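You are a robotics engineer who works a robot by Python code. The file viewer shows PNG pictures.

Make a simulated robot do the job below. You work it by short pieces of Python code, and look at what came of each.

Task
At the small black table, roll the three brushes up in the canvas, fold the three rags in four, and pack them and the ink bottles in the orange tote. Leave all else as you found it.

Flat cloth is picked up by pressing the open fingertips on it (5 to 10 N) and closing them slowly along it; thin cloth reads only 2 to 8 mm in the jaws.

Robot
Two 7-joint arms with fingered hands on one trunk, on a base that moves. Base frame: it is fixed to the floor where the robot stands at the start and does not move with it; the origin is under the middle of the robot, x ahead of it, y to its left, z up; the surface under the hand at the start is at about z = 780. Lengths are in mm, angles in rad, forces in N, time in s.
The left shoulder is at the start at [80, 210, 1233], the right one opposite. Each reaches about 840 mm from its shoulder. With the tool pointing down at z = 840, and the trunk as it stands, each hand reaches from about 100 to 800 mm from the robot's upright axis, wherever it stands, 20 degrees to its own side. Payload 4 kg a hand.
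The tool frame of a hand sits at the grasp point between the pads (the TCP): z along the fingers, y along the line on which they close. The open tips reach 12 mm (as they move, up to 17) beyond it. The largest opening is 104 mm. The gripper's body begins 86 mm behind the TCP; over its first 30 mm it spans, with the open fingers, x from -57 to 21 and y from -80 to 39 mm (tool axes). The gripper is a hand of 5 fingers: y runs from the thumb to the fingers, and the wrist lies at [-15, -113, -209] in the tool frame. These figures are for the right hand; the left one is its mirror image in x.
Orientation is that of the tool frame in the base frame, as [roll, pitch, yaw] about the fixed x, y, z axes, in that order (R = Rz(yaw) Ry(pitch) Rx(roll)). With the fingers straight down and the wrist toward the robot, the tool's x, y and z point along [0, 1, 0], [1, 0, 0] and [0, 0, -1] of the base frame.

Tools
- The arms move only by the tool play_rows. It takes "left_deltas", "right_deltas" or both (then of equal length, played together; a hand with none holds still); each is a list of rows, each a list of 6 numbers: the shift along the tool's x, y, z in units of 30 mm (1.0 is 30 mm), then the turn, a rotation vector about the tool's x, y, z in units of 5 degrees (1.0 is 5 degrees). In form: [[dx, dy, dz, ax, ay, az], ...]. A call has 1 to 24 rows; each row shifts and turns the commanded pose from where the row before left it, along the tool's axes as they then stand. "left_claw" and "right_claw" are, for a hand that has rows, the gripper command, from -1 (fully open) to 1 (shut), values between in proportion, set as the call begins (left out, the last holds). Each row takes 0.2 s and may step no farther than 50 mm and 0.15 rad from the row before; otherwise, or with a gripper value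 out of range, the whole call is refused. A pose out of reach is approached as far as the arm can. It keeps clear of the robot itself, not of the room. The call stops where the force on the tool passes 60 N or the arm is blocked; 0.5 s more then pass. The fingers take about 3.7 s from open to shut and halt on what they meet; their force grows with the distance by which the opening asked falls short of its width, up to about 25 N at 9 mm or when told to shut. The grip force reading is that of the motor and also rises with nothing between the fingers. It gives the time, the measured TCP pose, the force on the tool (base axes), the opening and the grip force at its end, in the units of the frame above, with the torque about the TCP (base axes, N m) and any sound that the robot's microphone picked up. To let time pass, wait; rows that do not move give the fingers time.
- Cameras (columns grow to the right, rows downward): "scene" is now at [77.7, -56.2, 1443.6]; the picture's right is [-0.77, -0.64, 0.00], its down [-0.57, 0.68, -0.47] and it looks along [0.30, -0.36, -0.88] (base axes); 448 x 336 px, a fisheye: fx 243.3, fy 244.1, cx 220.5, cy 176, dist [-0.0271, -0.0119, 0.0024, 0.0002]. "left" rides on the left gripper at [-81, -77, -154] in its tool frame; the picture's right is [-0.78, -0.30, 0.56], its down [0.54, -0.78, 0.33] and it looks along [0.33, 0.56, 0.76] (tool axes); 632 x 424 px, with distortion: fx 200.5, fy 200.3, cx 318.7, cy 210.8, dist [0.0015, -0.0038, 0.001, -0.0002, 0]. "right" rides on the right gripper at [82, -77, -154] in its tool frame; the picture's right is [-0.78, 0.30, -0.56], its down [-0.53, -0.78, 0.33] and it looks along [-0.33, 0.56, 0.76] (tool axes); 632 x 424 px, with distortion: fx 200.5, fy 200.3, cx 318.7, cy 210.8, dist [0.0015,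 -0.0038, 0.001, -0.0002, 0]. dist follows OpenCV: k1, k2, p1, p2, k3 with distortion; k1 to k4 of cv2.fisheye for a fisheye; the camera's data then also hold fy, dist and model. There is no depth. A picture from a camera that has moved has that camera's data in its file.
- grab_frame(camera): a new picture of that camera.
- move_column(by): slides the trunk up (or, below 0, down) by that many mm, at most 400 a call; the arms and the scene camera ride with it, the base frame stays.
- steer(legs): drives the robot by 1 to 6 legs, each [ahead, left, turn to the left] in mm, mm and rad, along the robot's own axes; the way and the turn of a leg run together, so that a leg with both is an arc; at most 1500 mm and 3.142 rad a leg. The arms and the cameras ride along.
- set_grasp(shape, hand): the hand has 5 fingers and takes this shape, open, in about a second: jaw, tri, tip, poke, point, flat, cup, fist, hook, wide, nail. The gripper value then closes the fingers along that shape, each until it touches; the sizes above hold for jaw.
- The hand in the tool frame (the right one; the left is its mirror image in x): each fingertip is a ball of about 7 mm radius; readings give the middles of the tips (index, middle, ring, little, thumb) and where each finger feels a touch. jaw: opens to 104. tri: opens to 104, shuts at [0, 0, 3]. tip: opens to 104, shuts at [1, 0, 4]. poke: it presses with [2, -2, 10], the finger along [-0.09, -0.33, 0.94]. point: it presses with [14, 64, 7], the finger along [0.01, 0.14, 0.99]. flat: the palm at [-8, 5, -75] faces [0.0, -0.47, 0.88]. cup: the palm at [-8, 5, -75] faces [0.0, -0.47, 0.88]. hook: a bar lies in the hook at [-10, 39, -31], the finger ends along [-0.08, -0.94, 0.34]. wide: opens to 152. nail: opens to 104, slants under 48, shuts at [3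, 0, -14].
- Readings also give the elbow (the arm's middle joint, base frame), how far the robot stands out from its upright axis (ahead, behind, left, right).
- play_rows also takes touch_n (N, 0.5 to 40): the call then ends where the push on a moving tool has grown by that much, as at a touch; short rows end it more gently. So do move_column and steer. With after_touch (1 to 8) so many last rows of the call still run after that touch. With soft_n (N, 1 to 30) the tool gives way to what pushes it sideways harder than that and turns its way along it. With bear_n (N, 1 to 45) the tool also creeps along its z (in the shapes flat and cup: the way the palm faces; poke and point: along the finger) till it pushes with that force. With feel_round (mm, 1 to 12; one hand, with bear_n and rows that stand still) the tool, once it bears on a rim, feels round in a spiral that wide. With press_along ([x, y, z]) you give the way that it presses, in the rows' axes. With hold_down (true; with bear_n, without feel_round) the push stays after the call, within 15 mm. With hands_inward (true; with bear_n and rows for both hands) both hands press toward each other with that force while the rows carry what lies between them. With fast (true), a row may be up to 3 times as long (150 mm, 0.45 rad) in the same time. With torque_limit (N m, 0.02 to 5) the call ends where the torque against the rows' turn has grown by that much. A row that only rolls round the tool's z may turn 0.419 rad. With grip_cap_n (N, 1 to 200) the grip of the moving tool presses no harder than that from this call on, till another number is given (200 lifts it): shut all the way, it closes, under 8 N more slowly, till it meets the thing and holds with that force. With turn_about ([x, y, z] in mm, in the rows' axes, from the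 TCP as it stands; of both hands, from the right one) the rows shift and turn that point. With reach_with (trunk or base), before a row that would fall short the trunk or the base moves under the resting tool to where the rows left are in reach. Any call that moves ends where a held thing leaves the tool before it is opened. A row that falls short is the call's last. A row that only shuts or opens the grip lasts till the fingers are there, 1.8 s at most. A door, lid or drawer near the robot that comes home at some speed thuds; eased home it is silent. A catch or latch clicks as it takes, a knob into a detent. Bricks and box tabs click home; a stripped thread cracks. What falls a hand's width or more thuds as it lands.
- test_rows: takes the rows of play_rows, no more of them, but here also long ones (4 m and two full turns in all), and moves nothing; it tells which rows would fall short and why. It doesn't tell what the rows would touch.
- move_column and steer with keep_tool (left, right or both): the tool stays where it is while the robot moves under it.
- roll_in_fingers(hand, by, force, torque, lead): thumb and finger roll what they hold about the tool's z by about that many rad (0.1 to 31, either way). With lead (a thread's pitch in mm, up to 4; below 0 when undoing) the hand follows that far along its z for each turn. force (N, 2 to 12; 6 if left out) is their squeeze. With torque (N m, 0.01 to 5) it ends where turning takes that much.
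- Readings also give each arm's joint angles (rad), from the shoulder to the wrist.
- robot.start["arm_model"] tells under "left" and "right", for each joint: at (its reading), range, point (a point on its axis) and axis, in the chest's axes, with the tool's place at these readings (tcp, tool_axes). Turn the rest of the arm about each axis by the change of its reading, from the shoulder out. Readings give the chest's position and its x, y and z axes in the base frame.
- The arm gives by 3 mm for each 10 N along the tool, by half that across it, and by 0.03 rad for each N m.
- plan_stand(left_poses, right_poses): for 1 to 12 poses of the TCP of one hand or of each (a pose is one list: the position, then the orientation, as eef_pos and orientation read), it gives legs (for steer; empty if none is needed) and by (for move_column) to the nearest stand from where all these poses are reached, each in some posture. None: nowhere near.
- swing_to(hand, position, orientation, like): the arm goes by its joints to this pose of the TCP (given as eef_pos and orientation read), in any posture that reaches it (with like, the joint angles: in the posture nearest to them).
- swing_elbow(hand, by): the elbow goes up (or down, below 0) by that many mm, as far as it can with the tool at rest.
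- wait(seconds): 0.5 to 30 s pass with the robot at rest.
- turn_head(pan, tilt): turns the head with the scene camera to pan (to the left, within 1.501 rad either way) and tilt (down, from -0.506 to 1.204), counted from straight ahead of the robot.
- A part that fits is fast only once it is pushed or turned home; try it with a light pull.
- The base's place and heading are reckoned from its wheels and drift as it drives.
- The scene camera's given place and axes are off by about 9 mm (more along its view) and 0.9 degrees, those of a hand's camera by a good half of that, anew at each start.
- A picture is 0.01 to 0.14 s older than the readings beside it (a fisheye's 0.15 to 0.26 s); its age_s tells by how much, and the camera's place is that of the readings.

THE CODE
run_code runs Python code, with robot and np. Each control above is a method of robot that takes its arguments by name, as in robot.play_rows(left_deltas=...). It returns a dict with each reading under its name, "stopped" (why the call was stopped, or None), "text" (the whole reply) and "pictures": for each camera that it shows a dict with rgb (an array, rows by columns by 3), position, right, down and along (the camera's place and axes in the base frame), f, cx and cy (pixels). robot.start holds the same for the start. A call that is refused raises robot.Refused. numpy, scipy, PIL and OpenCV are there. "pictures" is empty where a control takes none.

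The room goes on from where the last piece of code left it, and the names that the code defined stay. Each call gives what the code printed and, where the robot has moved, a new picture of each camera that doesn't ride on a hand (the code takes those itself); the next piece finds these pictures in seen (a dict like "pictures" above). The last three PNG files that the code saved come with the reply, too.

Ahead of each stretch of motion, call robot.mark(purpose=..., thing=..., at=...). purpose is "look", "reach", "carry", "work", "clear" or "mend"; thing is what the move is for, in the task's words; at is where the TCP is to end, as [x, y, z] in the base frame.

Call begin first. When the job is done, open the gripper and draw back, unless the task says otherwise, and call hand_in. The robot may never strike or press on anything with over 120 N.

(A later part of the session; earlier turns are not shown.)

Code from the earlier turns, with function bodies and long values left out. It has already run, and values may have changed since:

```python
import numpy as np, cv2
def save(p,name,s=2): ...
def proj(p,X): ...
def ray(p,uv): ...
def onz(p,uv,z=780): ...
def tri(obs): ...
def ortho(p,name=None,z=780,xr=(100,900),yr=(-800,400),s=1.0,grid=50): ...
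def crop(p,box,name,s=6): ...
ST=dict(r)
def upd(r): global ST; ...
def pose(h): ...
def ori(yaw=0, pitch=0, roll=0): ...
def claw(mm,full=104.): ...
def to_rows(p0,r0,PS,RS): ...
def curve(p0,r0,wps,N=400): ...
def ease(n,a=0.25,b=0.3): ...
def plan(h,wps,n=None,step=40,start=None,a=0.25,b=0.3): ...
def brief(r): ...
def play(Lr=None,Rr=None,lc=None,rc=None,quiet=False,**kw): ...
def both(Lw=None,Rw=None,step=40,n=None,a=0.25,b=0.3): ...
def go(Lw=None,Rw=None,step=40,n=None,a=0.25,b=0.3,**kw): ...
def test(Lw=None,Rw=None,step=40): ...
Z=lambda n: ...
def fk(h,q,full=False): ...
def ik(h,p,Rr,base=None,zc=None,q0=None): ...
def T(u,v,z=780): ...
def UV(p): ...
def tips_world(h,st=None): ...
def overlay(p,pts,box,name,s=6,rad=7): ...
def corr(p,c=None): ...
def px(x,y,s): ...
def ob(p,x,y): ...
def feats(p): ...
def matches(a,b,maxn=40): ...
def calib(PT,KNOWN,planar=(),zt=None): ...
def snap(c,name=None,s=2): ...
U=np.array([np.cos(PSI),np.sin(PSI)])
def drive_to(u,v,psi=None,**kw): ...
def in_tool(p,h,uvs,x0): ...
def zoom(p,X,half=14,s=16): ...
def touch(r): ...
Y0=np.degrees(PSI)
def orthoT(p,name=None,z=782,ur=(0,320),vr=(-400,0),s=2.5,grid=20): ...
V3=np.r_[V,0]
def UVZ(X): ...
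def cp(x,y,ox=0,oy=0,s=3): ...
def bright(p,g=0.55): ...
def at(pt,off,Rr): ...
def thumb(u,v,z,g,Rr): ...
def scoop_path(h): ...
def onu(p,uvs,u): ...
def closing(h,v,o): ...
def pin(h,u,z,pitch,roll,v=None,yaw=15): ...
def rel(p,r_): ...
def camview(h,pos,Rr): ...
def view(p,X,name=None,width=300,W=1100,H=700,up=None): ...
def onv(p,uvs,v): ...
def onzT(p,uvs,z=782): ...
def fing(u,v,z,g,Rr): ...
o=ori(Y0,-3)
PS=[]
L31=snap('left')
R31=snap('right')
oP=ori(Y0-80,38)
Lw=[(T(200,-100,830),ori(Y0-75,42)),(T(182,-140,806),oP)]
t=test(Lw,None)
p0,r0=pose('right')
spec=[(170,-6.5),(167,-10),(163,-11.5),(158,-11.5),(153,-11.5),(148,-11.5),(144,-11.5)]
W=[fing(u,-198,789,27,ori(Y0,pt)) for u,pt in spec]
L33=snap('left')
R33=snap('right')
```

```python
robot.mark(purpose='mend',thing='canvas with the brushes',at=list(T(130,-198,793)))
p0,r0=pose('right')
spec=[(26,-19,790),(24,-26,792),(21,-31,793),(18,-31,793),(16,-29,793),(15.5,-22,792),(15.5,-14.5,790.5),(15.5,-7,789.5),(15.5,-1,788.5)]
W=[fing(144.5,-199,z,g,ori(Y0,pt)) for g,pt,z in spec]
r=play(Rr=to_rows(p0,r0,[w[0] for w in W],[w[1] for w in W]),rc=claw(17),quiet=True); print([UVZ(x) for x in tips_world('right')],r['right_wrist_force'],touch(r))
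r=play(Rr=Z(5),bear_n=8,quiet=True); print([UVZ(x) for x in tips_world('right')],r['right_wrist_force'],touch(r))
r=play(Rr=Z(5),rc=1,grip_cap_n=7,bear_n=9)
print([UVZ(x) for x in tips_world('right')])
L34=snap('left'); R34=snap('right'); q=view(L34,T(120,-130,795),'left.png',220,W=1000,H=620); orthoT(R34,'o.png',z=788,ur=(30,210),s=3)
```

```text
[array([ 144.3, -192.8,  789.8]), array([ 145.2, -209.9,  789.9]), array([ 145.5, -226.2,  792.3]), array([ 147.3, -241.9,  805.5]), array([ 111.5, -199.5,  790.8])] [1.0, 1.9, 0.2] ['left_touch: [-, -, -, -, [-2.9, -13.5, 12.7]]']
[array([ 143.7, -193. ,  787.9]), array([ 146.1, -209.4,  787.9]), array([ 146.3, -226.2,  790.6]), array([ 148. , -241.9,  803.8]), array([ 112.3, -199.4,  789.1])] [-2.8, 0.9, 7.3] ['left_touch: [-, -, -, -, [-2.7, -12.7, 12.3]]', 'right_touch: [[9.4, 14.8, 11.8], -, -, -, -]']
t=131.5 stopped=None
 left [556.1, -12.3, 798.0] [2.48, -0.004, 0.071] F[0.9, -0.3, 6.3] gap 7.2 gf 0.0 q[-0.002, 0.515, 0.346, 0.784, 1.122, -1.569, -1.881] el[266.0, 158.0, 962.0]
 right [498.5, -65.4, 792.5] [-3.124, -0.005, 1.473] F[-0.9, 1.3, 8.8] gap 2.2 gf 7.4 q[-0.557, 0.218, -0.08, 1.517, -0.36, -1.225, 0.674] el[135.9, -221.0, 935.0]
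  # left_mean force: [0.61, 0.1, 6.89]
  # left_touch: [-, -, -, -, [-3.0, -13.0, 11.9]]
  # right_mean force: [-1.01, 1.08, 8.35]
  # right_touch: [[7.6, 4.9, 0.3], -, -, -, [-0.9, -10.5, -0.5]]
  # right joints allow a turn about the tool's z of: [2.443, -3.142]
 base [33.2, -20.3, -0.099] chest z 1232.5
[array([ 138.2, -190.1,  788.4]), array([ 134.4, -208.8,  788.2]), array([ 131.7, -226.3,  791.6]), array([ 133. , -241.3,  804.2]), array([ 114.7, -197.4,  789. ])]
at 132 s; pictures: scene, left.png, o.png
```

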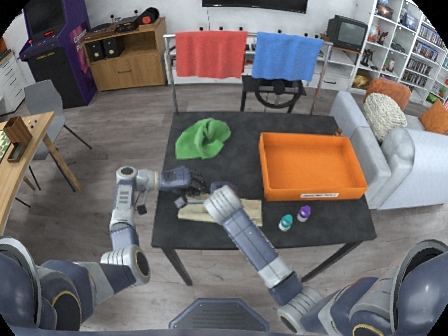

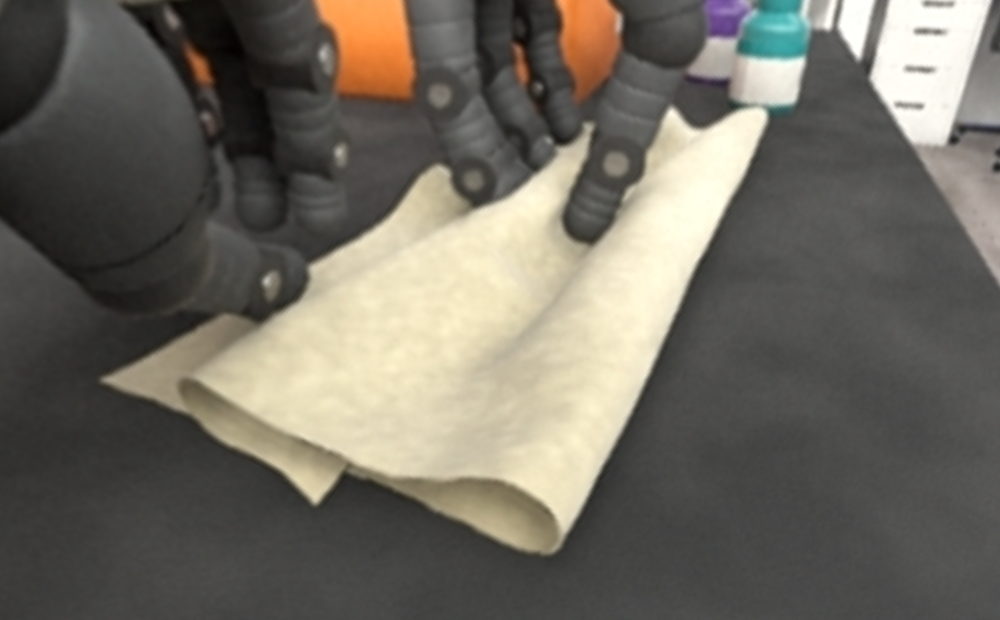

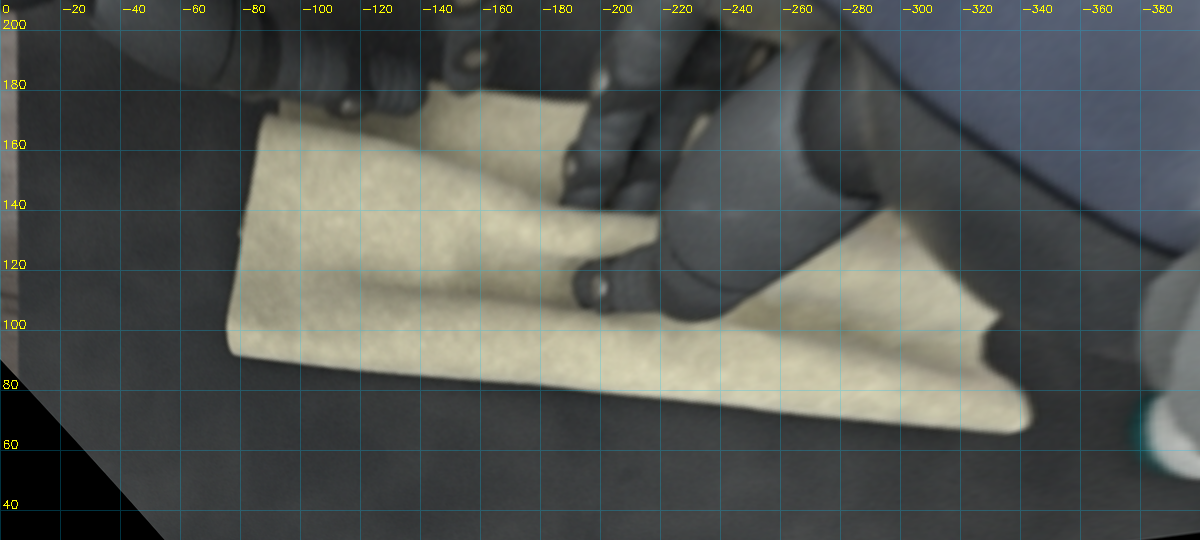

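```python
r=go(Rw=[(T(125,-199,808),ori(Y0+1,-1)),(T(112,-199,832),ori(Y0+3,0))],step=14)
L35=snap('left'); R35=snap('right'); q=view(L35,T(115,-130,805),'left.png',220,W=1000,H=680); orthoT(R35,'o.png',z=788,ur=(30,210),s=3)
```

```text
t=133.3 stopped=None
 left [556.4, -12.0, 798.1] [2.48, -0.004, 0.071] F[-0.4, 0.7, 5.6] gap 6.2 gf 0.1 q[-0.002, 0.513, 0.346, 0.787, 1.122, -1.571, -1.88] el[265.0, 159.0, 962.0]
 right [479.5, -63.9, 826.9] [-3.133, -0.002, 1.52] F[-0.6, -0.5, -1.4] gap 0.0 gf 3.4 q[-0.565, 0.187, -0.094, 1.67, -0.342, -1.326, 0.607] el[127.0, -225.0, 934.0]
  # left_touch: [-, -, -, -, [-3.8, -12.6, 12.5]]
  # right_touch: [[7.7, 3.6, 0.9], -, -, -, [0.6, -10.3, -1.8]]
  # right joints allow a turn about the tool's z of: [2.618, -3.665]
 base [33.2, -20.3, -0.099] chest z 1232.4
at 134 s; pictures: scene, left.png, o.png
```

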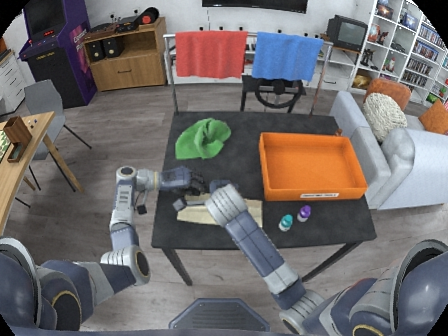

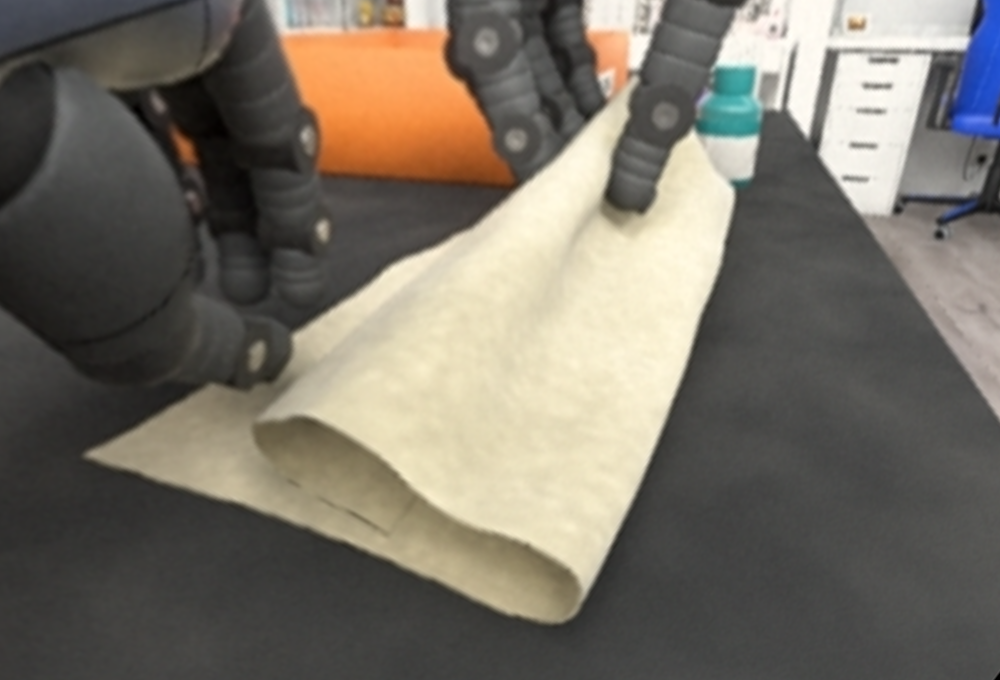

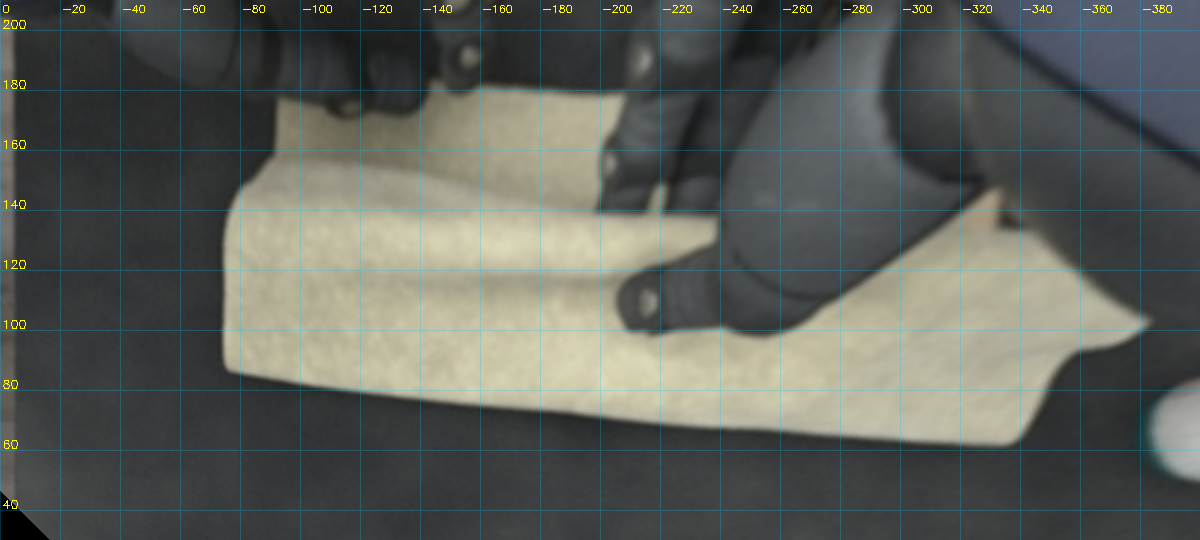

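```python
S35=snap('scene'); crop(S35,(165,175,285,240),'c.png',9); save(R35,'right.png',2); 
q=view(L35,T(110,-260,815),'left.png',200,W=1000,H=680)
print([UVZ(x) for x in tips_world('right')])
```

```text
[array([ 120.6, -192.1,  822.5]), array([ 115.6, -209.4,  821.5]), array([ 113.8, -226.9,  825.7]), array([ 115.9, -241.5,  838.8]), array([  95.6, -198.5,  823.2])]
at 134 s; pictures: c.png, right.png, left.png
```

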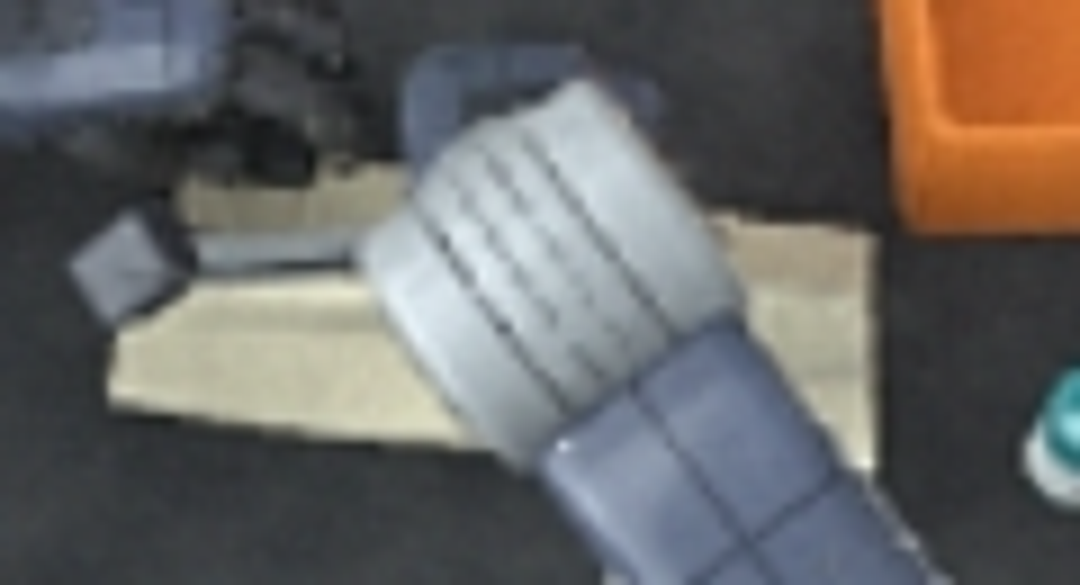

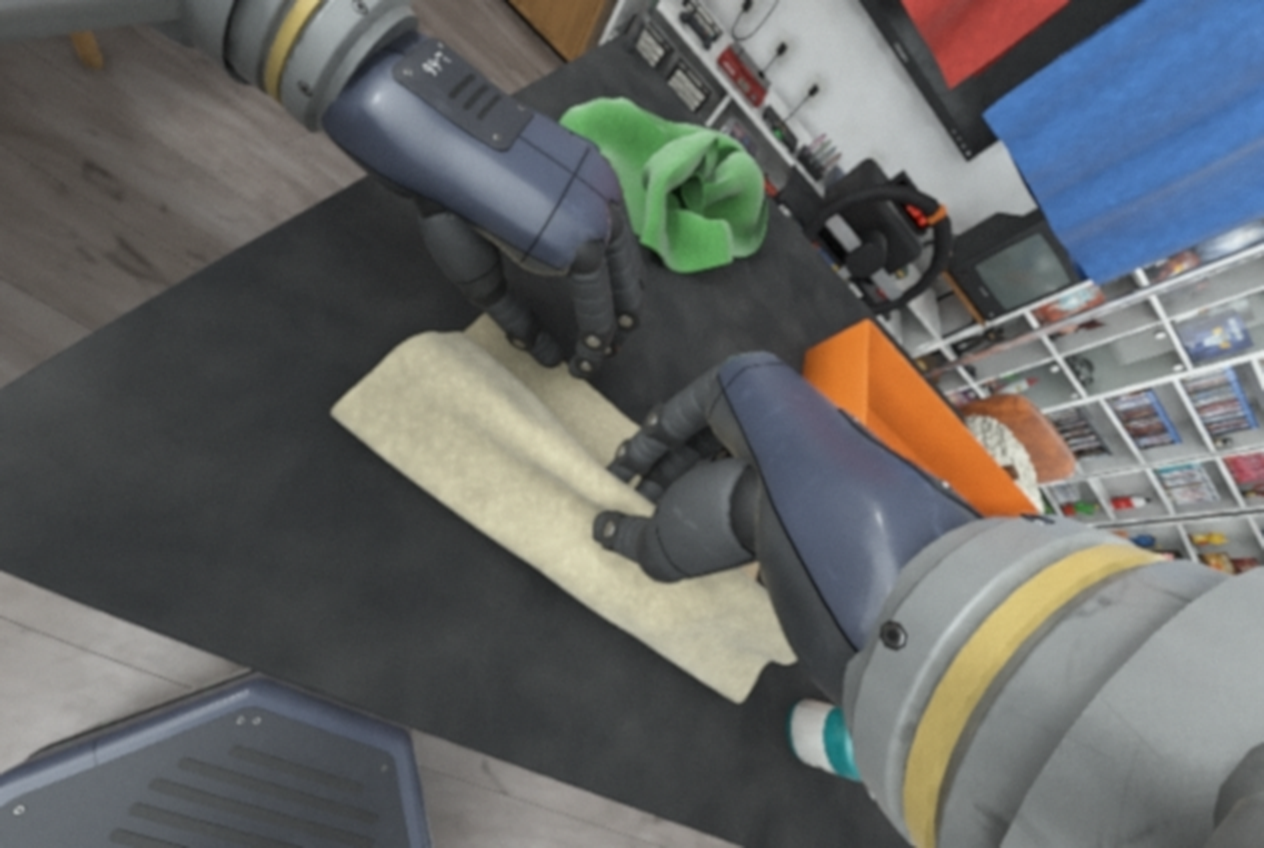

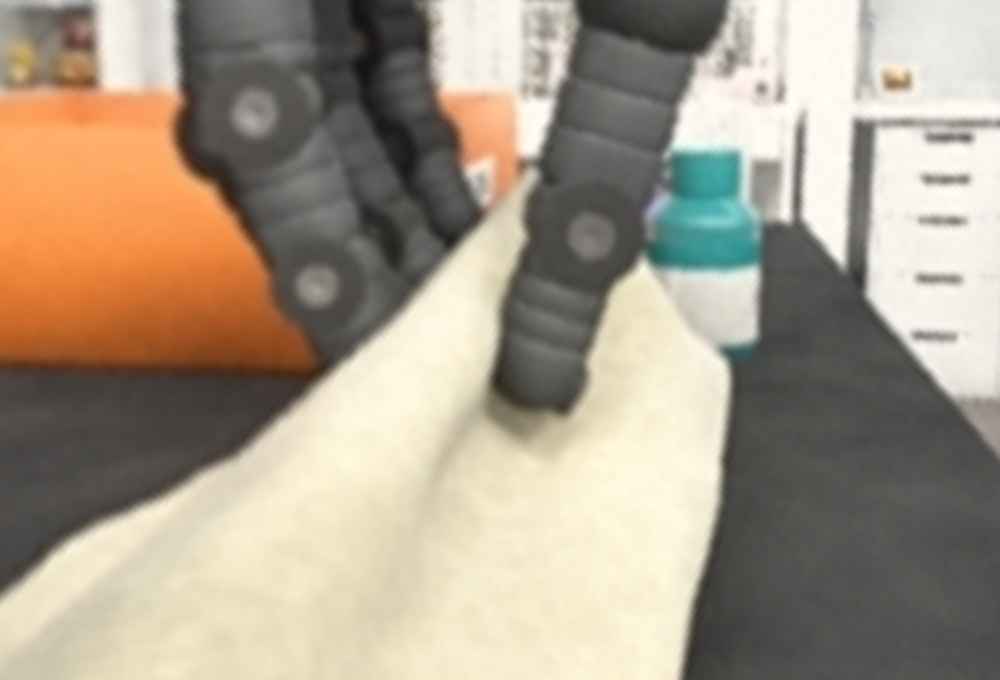

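```python
robot.mark(purpose='mend',thing='canvas with the brushes',at=list(T(36,-199,834)))
r=go(Rw=[(T(82,-199,838),ori(Y0+1,2)),(T(38,-199,834),ori(Y0,6))],step=16)
L36=snap('left'); R36=snap('right'); S36=snap('scene'); q=view(L36,T(80,-150,805),'left.png',260,W=1000,H=680); save(R36,'right.png',2); crop(S36,(165,175,285,255),'c.png',9)
```

```text
t=135.0 stopped=None
 left [556.2, -12.2, 797.9] [2.48, -0.004, 0.071] F[0.0, 0.3, 5.4] gap 7.2 gf 0.1 q[-0.002, 0.513, 0.346, 0.784, 1.121, -1.569, -1.88] el[265.0, 159.0, 962.0]
 right [406.9, -57.1, 833.9] [3.032, 0.005, 1.473] F[0.7, -0.1, -0.4] gap 0.0 gf 3.3 q[-0.686, -0.042, -0.211, 1.871, -0.593, -1.342, 0.881] el[70.0, -261.0, 934.0]
  # left_touch: [-, -, -, -, [-4.8, -12.6, 11.7]]
  # right_touch: [[7.4, 4.2, 1.5], -, -, -, [0.1, -9.7, -1.9]]
  # right joints allow a turn about the tool's z of: [1.047, -4.538]
 base [33.2, -20.3, -0.099] chest z 1232.4
at 135 s; pictures: scene, left.png, right.png, c.png
```

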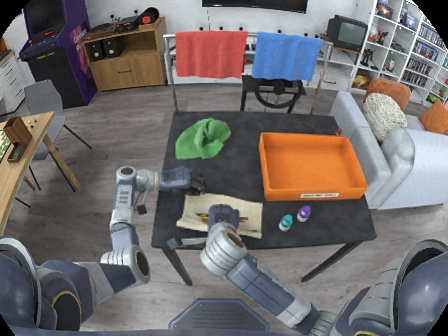

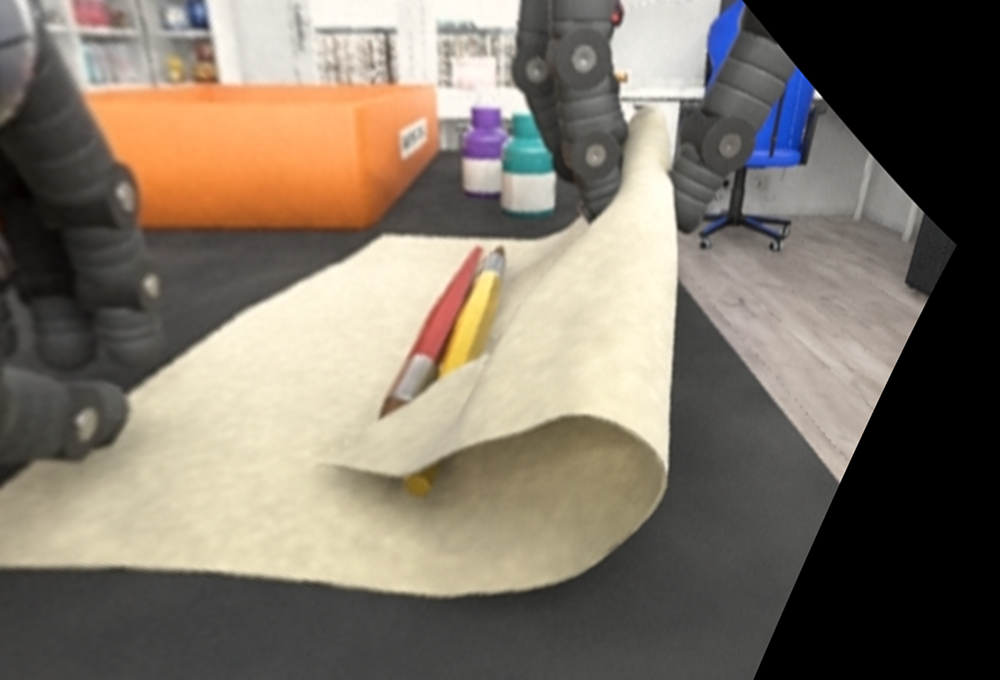

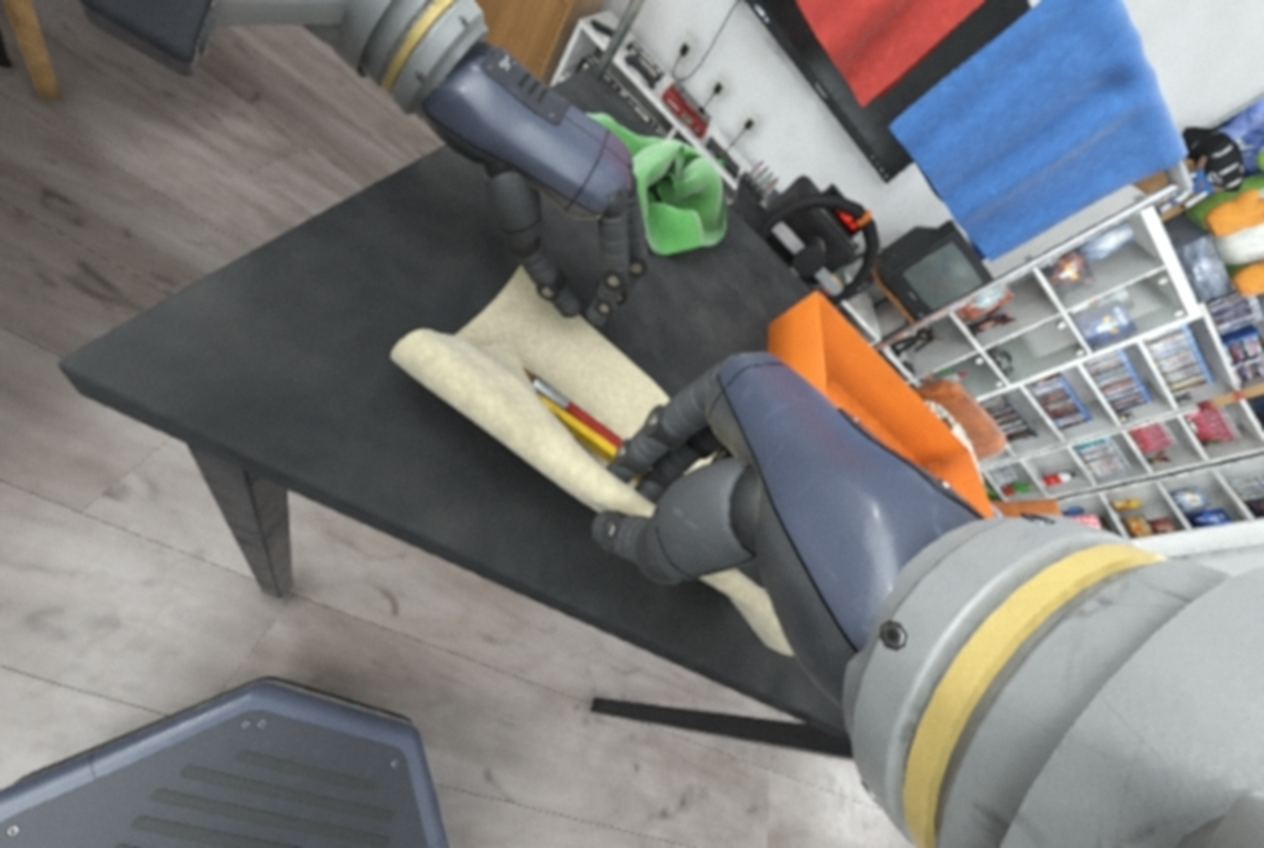

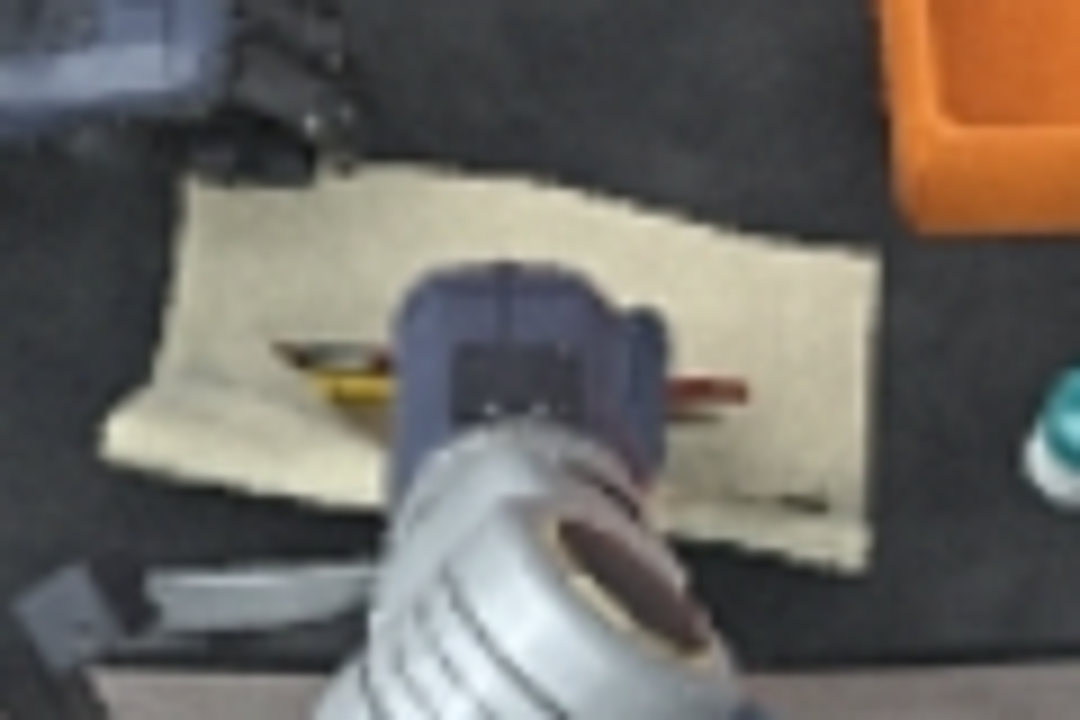

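```python
import inspect
for h in ['left','right']:
    p,R=pose(h); print(h, np.round(UVZ(p),1))
print(ST.keys())
L37=snap('left','L37.png'); R37=snap('right','R37.png'); S37=snap('scene','S37.png')
```

```text
left [ 182.4 -139.6  797.9]
right [  38.4 -199.3  833.9]
dict_keys(['stopped', 'text', 'time_s', 'left_eef_pos', 'left_orientation', 'left_wrist_force', 'left_moment', 'left_finger_gap', 'left_finger_force', 'left_shape', 'left_fingertips', 'left_joint angles', 'left_elbow', 'right_eef_pos', 'right_orientation', 'right_wrist_force', 'right_moment', 'right_finger_gap', 'right_finger_force', 'right_shape', 'right_fingertips', 'right_joint angles', 'right_elbow', 'trunk travel left (down, up)', 'robot x, y, heading', 'stands out', 'chest position', 'chest axes', 'head pan, tilt', 'pictures', "left joints allow a turn about the tool's z of", "right joints allow a turn about the tool's z of", 'left_mean force', 'right_mean force', 'right_touch', 'left_touch'])
at 135 s; pictures: L37.png, R37.png, S37.png
```

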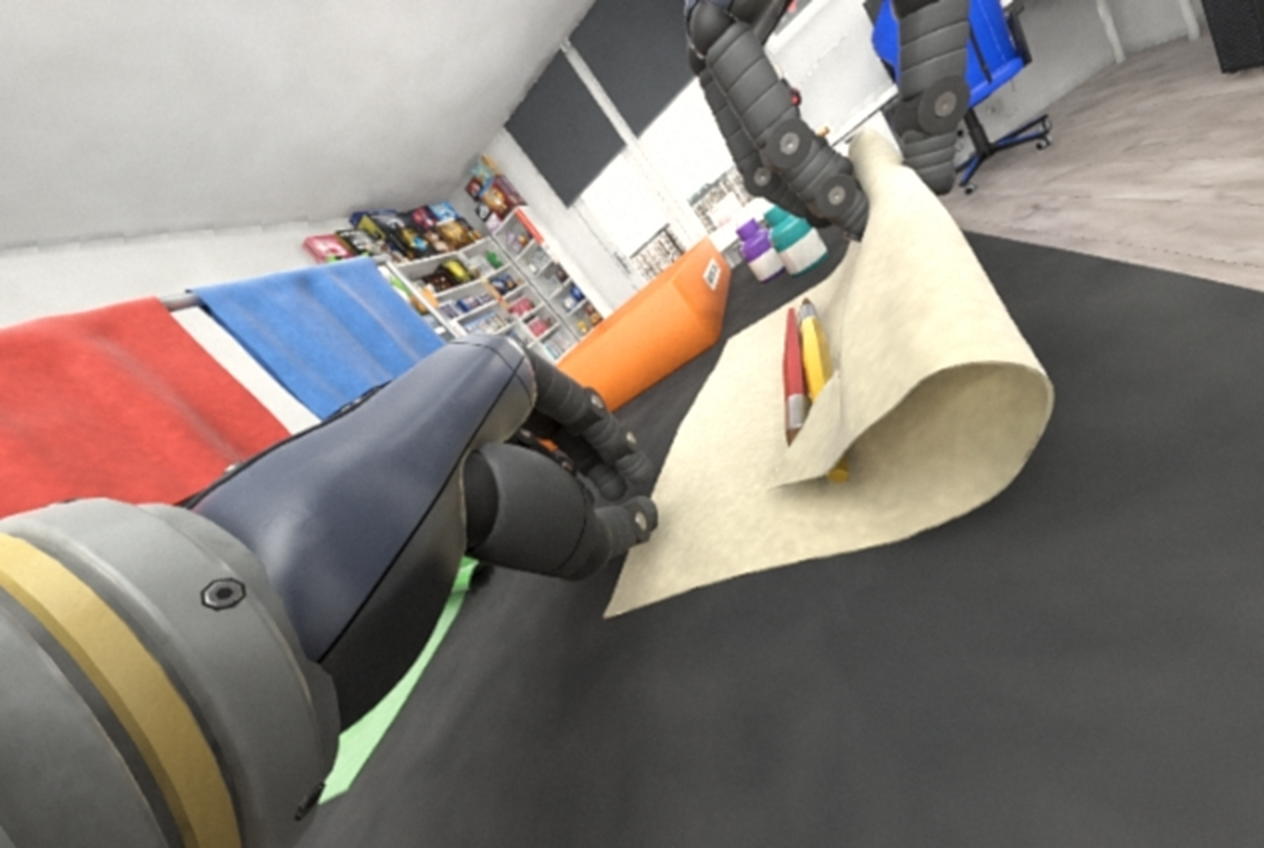

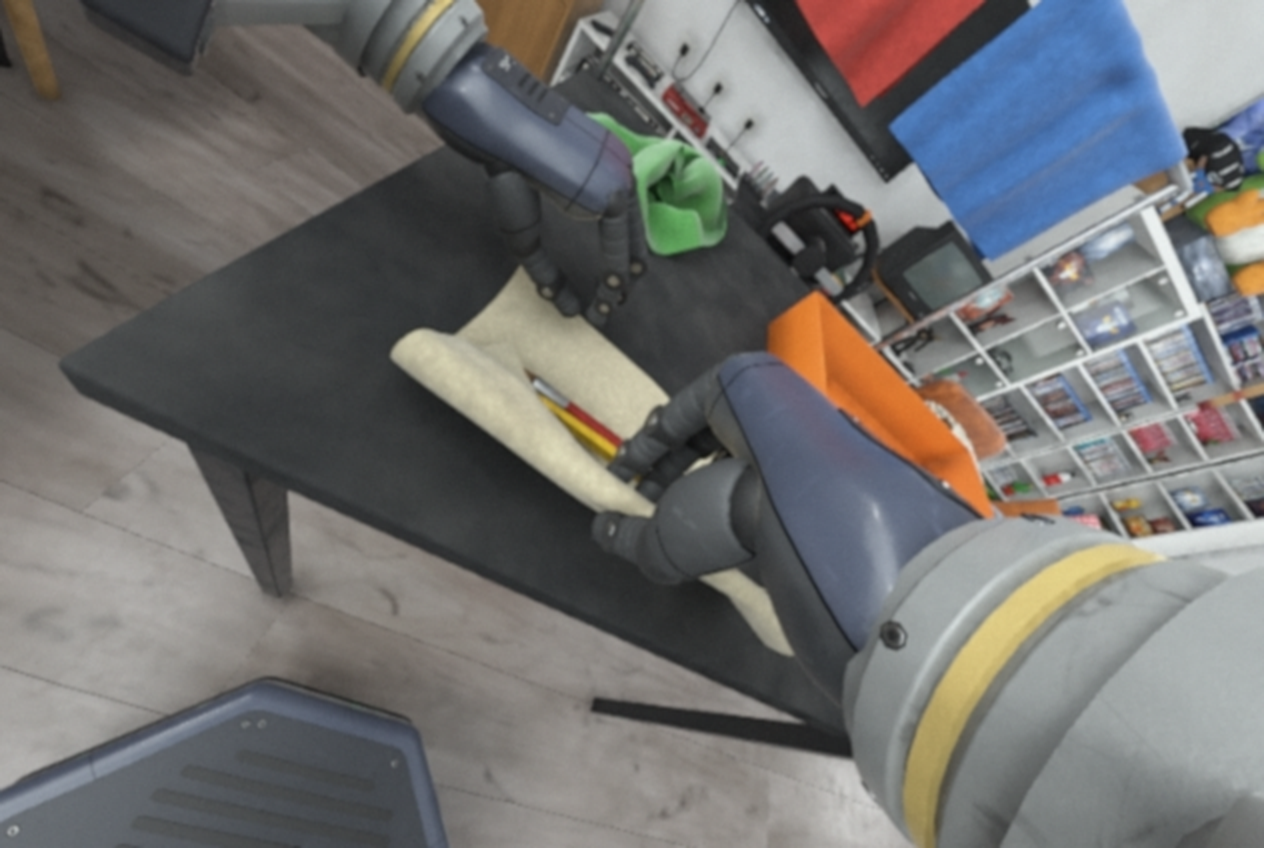

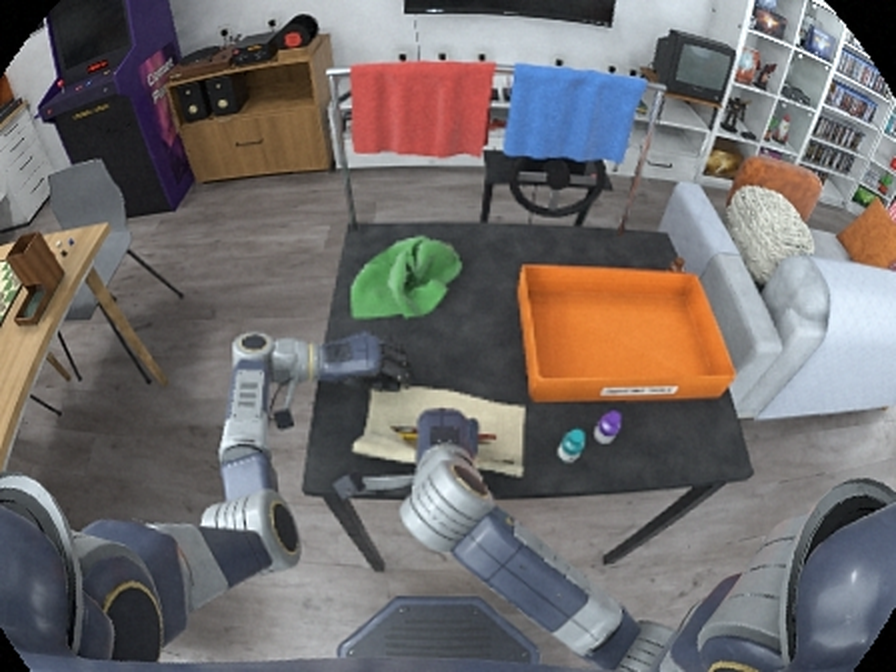

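```python
V=view(L37,T(75,-150,805),'a.png',width=260)
V2=view(R37,T(75,-160,800),'b.png',width=330)
orthoT(S37,'c.png',z=790,ur=(-20,260),vr=(-400,20),s=2.8)
```

```text
Traceback (most recent call last):
  File "code61", line 2, in <module>
    V2=view(R37,T(75,-160,800),'b.png',width=330)
                ~^^^^^^^^^^^^^
  File "code5", line 104, in T
    def T(u,v,z=780): return np.r_[TO+u*U+v*V,z]
                                          ~^~
TypeError: unsupported operand type(s) for *: 'int' and 'dict'
at 135 s; pictures: a.png
```

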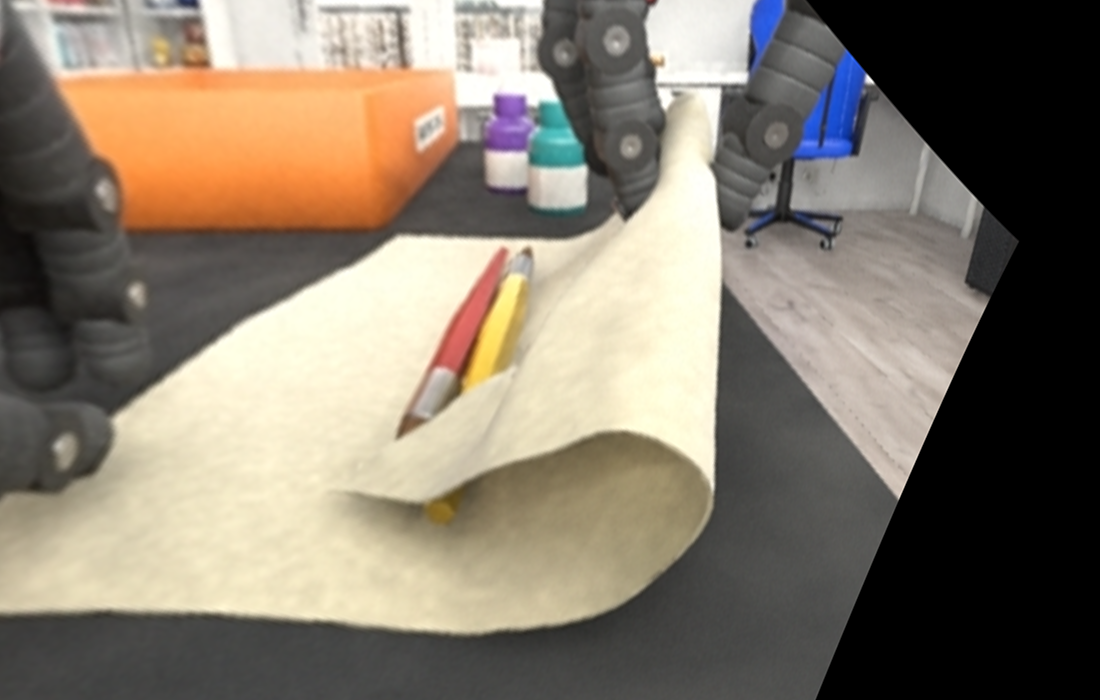

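```python
V=V3[:2].copy()
print(U,V,T(0,0))
vwL=view(L37,T(75,-150,805),None,width=260)
vwR=view(R37,T(75,-160,800),'b.png',width=330)
orthoT(S37,'c.png',z=790,ur=(-20,260),vr=(-400,20),s=2.8)
```

```text
[ 0.99496852 -0.10018806] [0.10018806 0.99496852] [388.7 145.  780. ]
at 135 s; pictures: b.png, c.png
```

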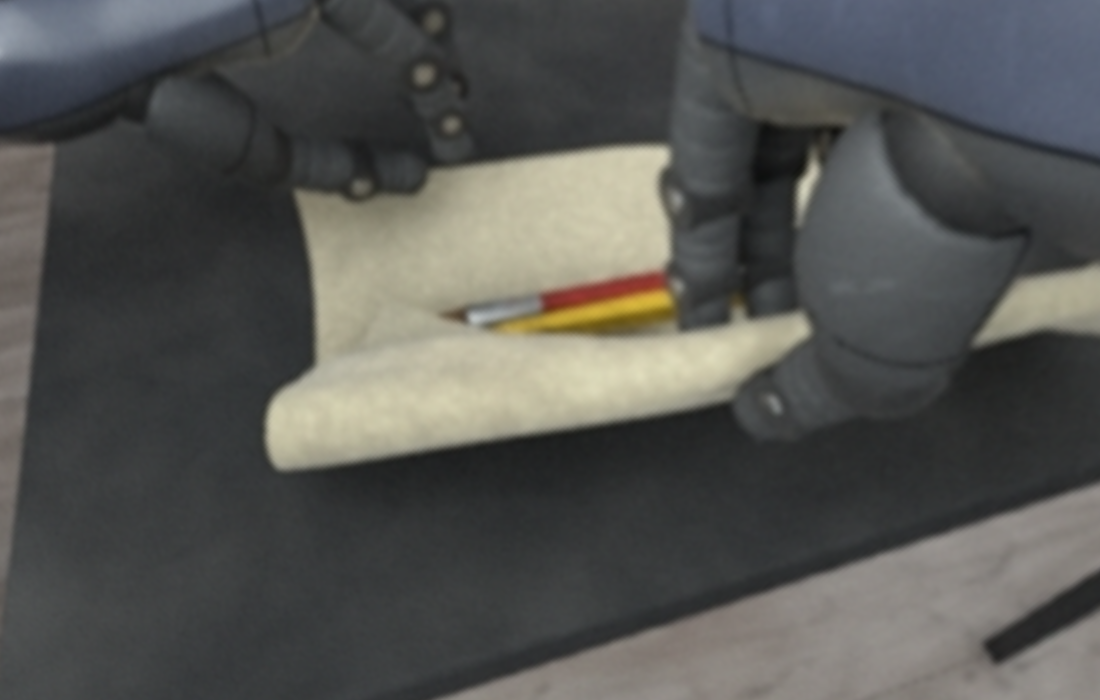

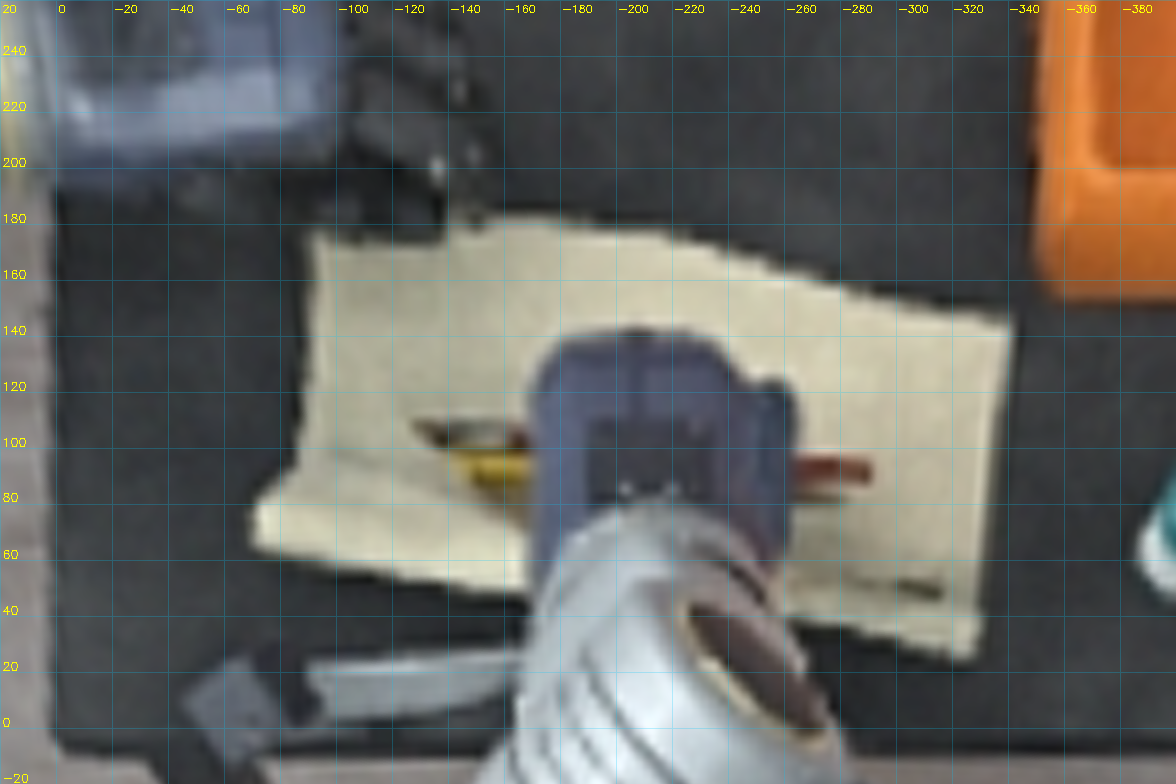

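```python
from PIL import Image
import cv2
def avg(cam,n=6):
    ps=[snap(cam) for _ in range(n)]
    p=dict(ps[-1]); p['rgb']=np.mean([q['rgb'].astype(float) for q in ps],0).round().astype(np.uint8); return p
La=avg('left'); Sa=avg('scene'); Ra=avg('right')
def stretch(name,lo,hi):
    im=np.asarray(Image.open(name).convert('RGB')).astype(float)
    im=np.clip((im-lo)/(hi-lo),0,1)*255
    Image.fromarray(im.astype(np.uint8)).save(name)
vwL=view(La,T(65,-200,815),'a.png',width=170,W=1000,H=900); stretch('a.png',110,255)
vwS=view(Sa,T(70,-210,800),'b.png',width=320,W=1200,H=700); stretch('b.png',40,235)
print(La['position'],UVZ(La['position']),UVZ(Sa['position']),UVZ(Ra['position']))
print(tips_world('right'))
print([np.round(UVZ(t),1) for t in tips_world('right')])
print(ST['right_finger_gap'],ST['right_touch'])
```

```text
[465.3423544  134.08203672 870.16362793] [ 77.4  -3.2 870.2] [-229.5 -208.9 1469.9] [ -54.7 -120.2  985.5]
[[417.38763636 -50.8153348  829.61252209]
 [410.16942626 -68.39733653 829.10197549]
 [405.35400905 -85.28825212 833.06792152]
 [403.78521904 -99.83859841 846.3048517 ]
 [391.97627738 -54.65860401 828.41164062]]
[array([  48.2, -192. ,  829.6]), array([  42.7, -210.2,  829.1]), array([  39.6, -227.5,  833.1]), array([  39.5, -242.1,  846.3]), array([  23.3, -198.3,  828.4])]
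0.0 [[7.4, 4.2, 1.5], None, None, None, [0.1, -9.7, -1.9]]
at 135 s; pictures: a.png, b.png
```

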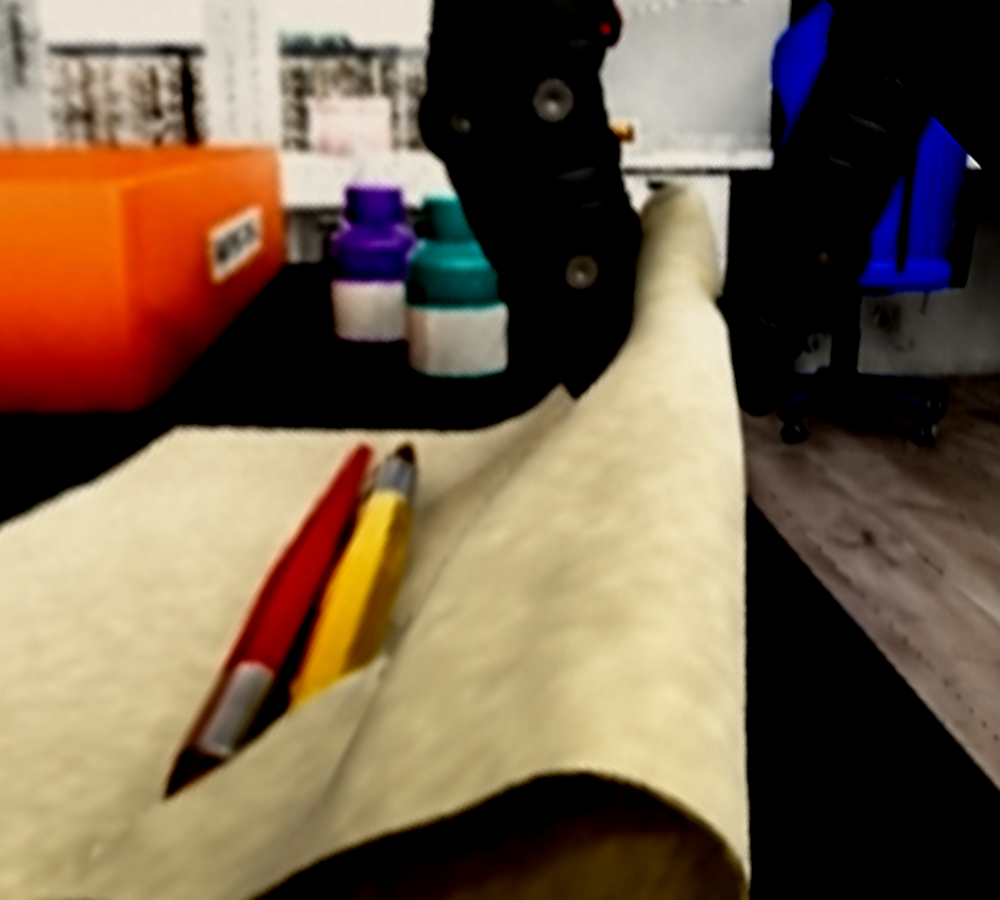

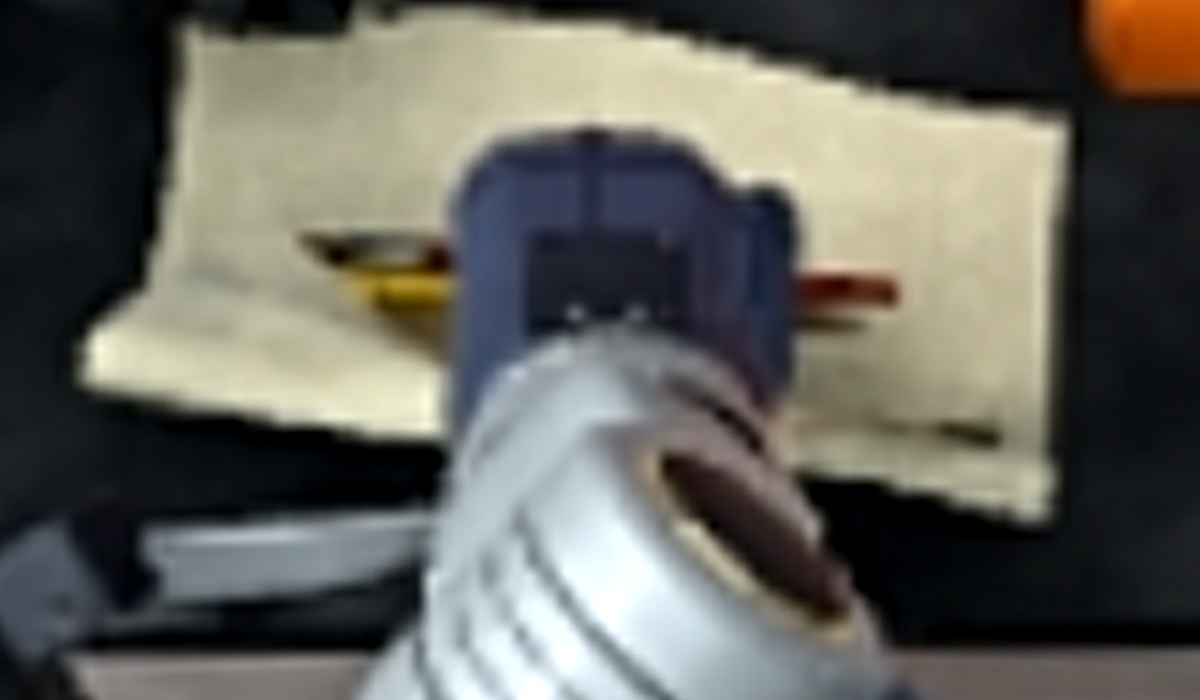

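```python
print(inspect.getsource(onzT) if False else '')
def f(p,uv,z): return np.round(UV(onz(p,uv,z)),1)
print('red L',f(vwL,(168,795),786),'red R',f(vwL,(366,450),786),'yel R',f(vwL,(408,448),786))
print('far right corner',f(vwL,(178,427),781),'right edge',f(vwL,(470,430),781))
print('scene: red L',f(vwS,(300,238),787),'red R',f(vwS,(898,290),787),'yel R',f(vwS,(868,322),787))
for uv in [(185,20),(430,8),(660,25),(850,85),(1072,118),(1055,400),(150,290)]: print(uv,f(vwS,uv,781))
for z in (830,845,855): print(z,'blue R',f(vwS,(1000,437),z),'corner',f(vwS,(1045,520),z),f(vwS,(1052,465),z))
print(np.round(UVZ(tri([(vwL,(655,187)),(vwS,(1000,437))])[0] if isinstance(tri([(vwL,(655,187)),(vwS,(1000,437))]),tuple) else tri([(vwL,(655,187)),(vwS,(1000,437))])),1))
print([np.round(UVZ(t),1) for t in tips_world('left')])
vwL2=view(La,T(75,-150,805),'a.png',width=330,W=1200,H=750)
```

```text
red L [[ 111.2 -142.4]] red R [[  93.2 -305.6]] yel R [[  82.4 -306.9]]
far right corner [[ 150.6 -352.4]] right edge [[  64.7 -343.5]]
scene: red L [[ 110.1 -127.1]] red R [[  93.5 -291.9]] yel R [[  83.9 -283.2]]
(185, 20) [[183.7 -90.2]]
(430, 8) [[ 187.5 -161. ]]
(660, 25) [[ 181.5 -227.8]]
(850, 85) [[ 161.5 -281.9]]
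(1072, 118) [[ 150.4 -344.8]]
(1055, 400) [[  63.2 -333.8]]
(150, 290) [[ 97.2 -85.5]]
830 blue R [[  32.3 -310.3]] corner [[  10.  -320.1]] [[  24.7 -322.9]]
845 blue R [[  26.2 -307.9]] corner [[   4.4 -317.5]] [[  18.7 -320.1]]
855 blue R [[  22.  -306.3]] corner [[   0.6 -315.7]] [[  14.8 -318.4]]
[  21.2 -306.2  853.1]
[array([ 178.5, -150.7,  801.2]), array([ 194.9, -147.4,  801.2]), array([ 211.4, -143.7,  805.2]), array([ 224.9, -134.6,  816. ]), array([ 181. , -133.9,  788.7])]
at 135 s; pictures: a.png
```

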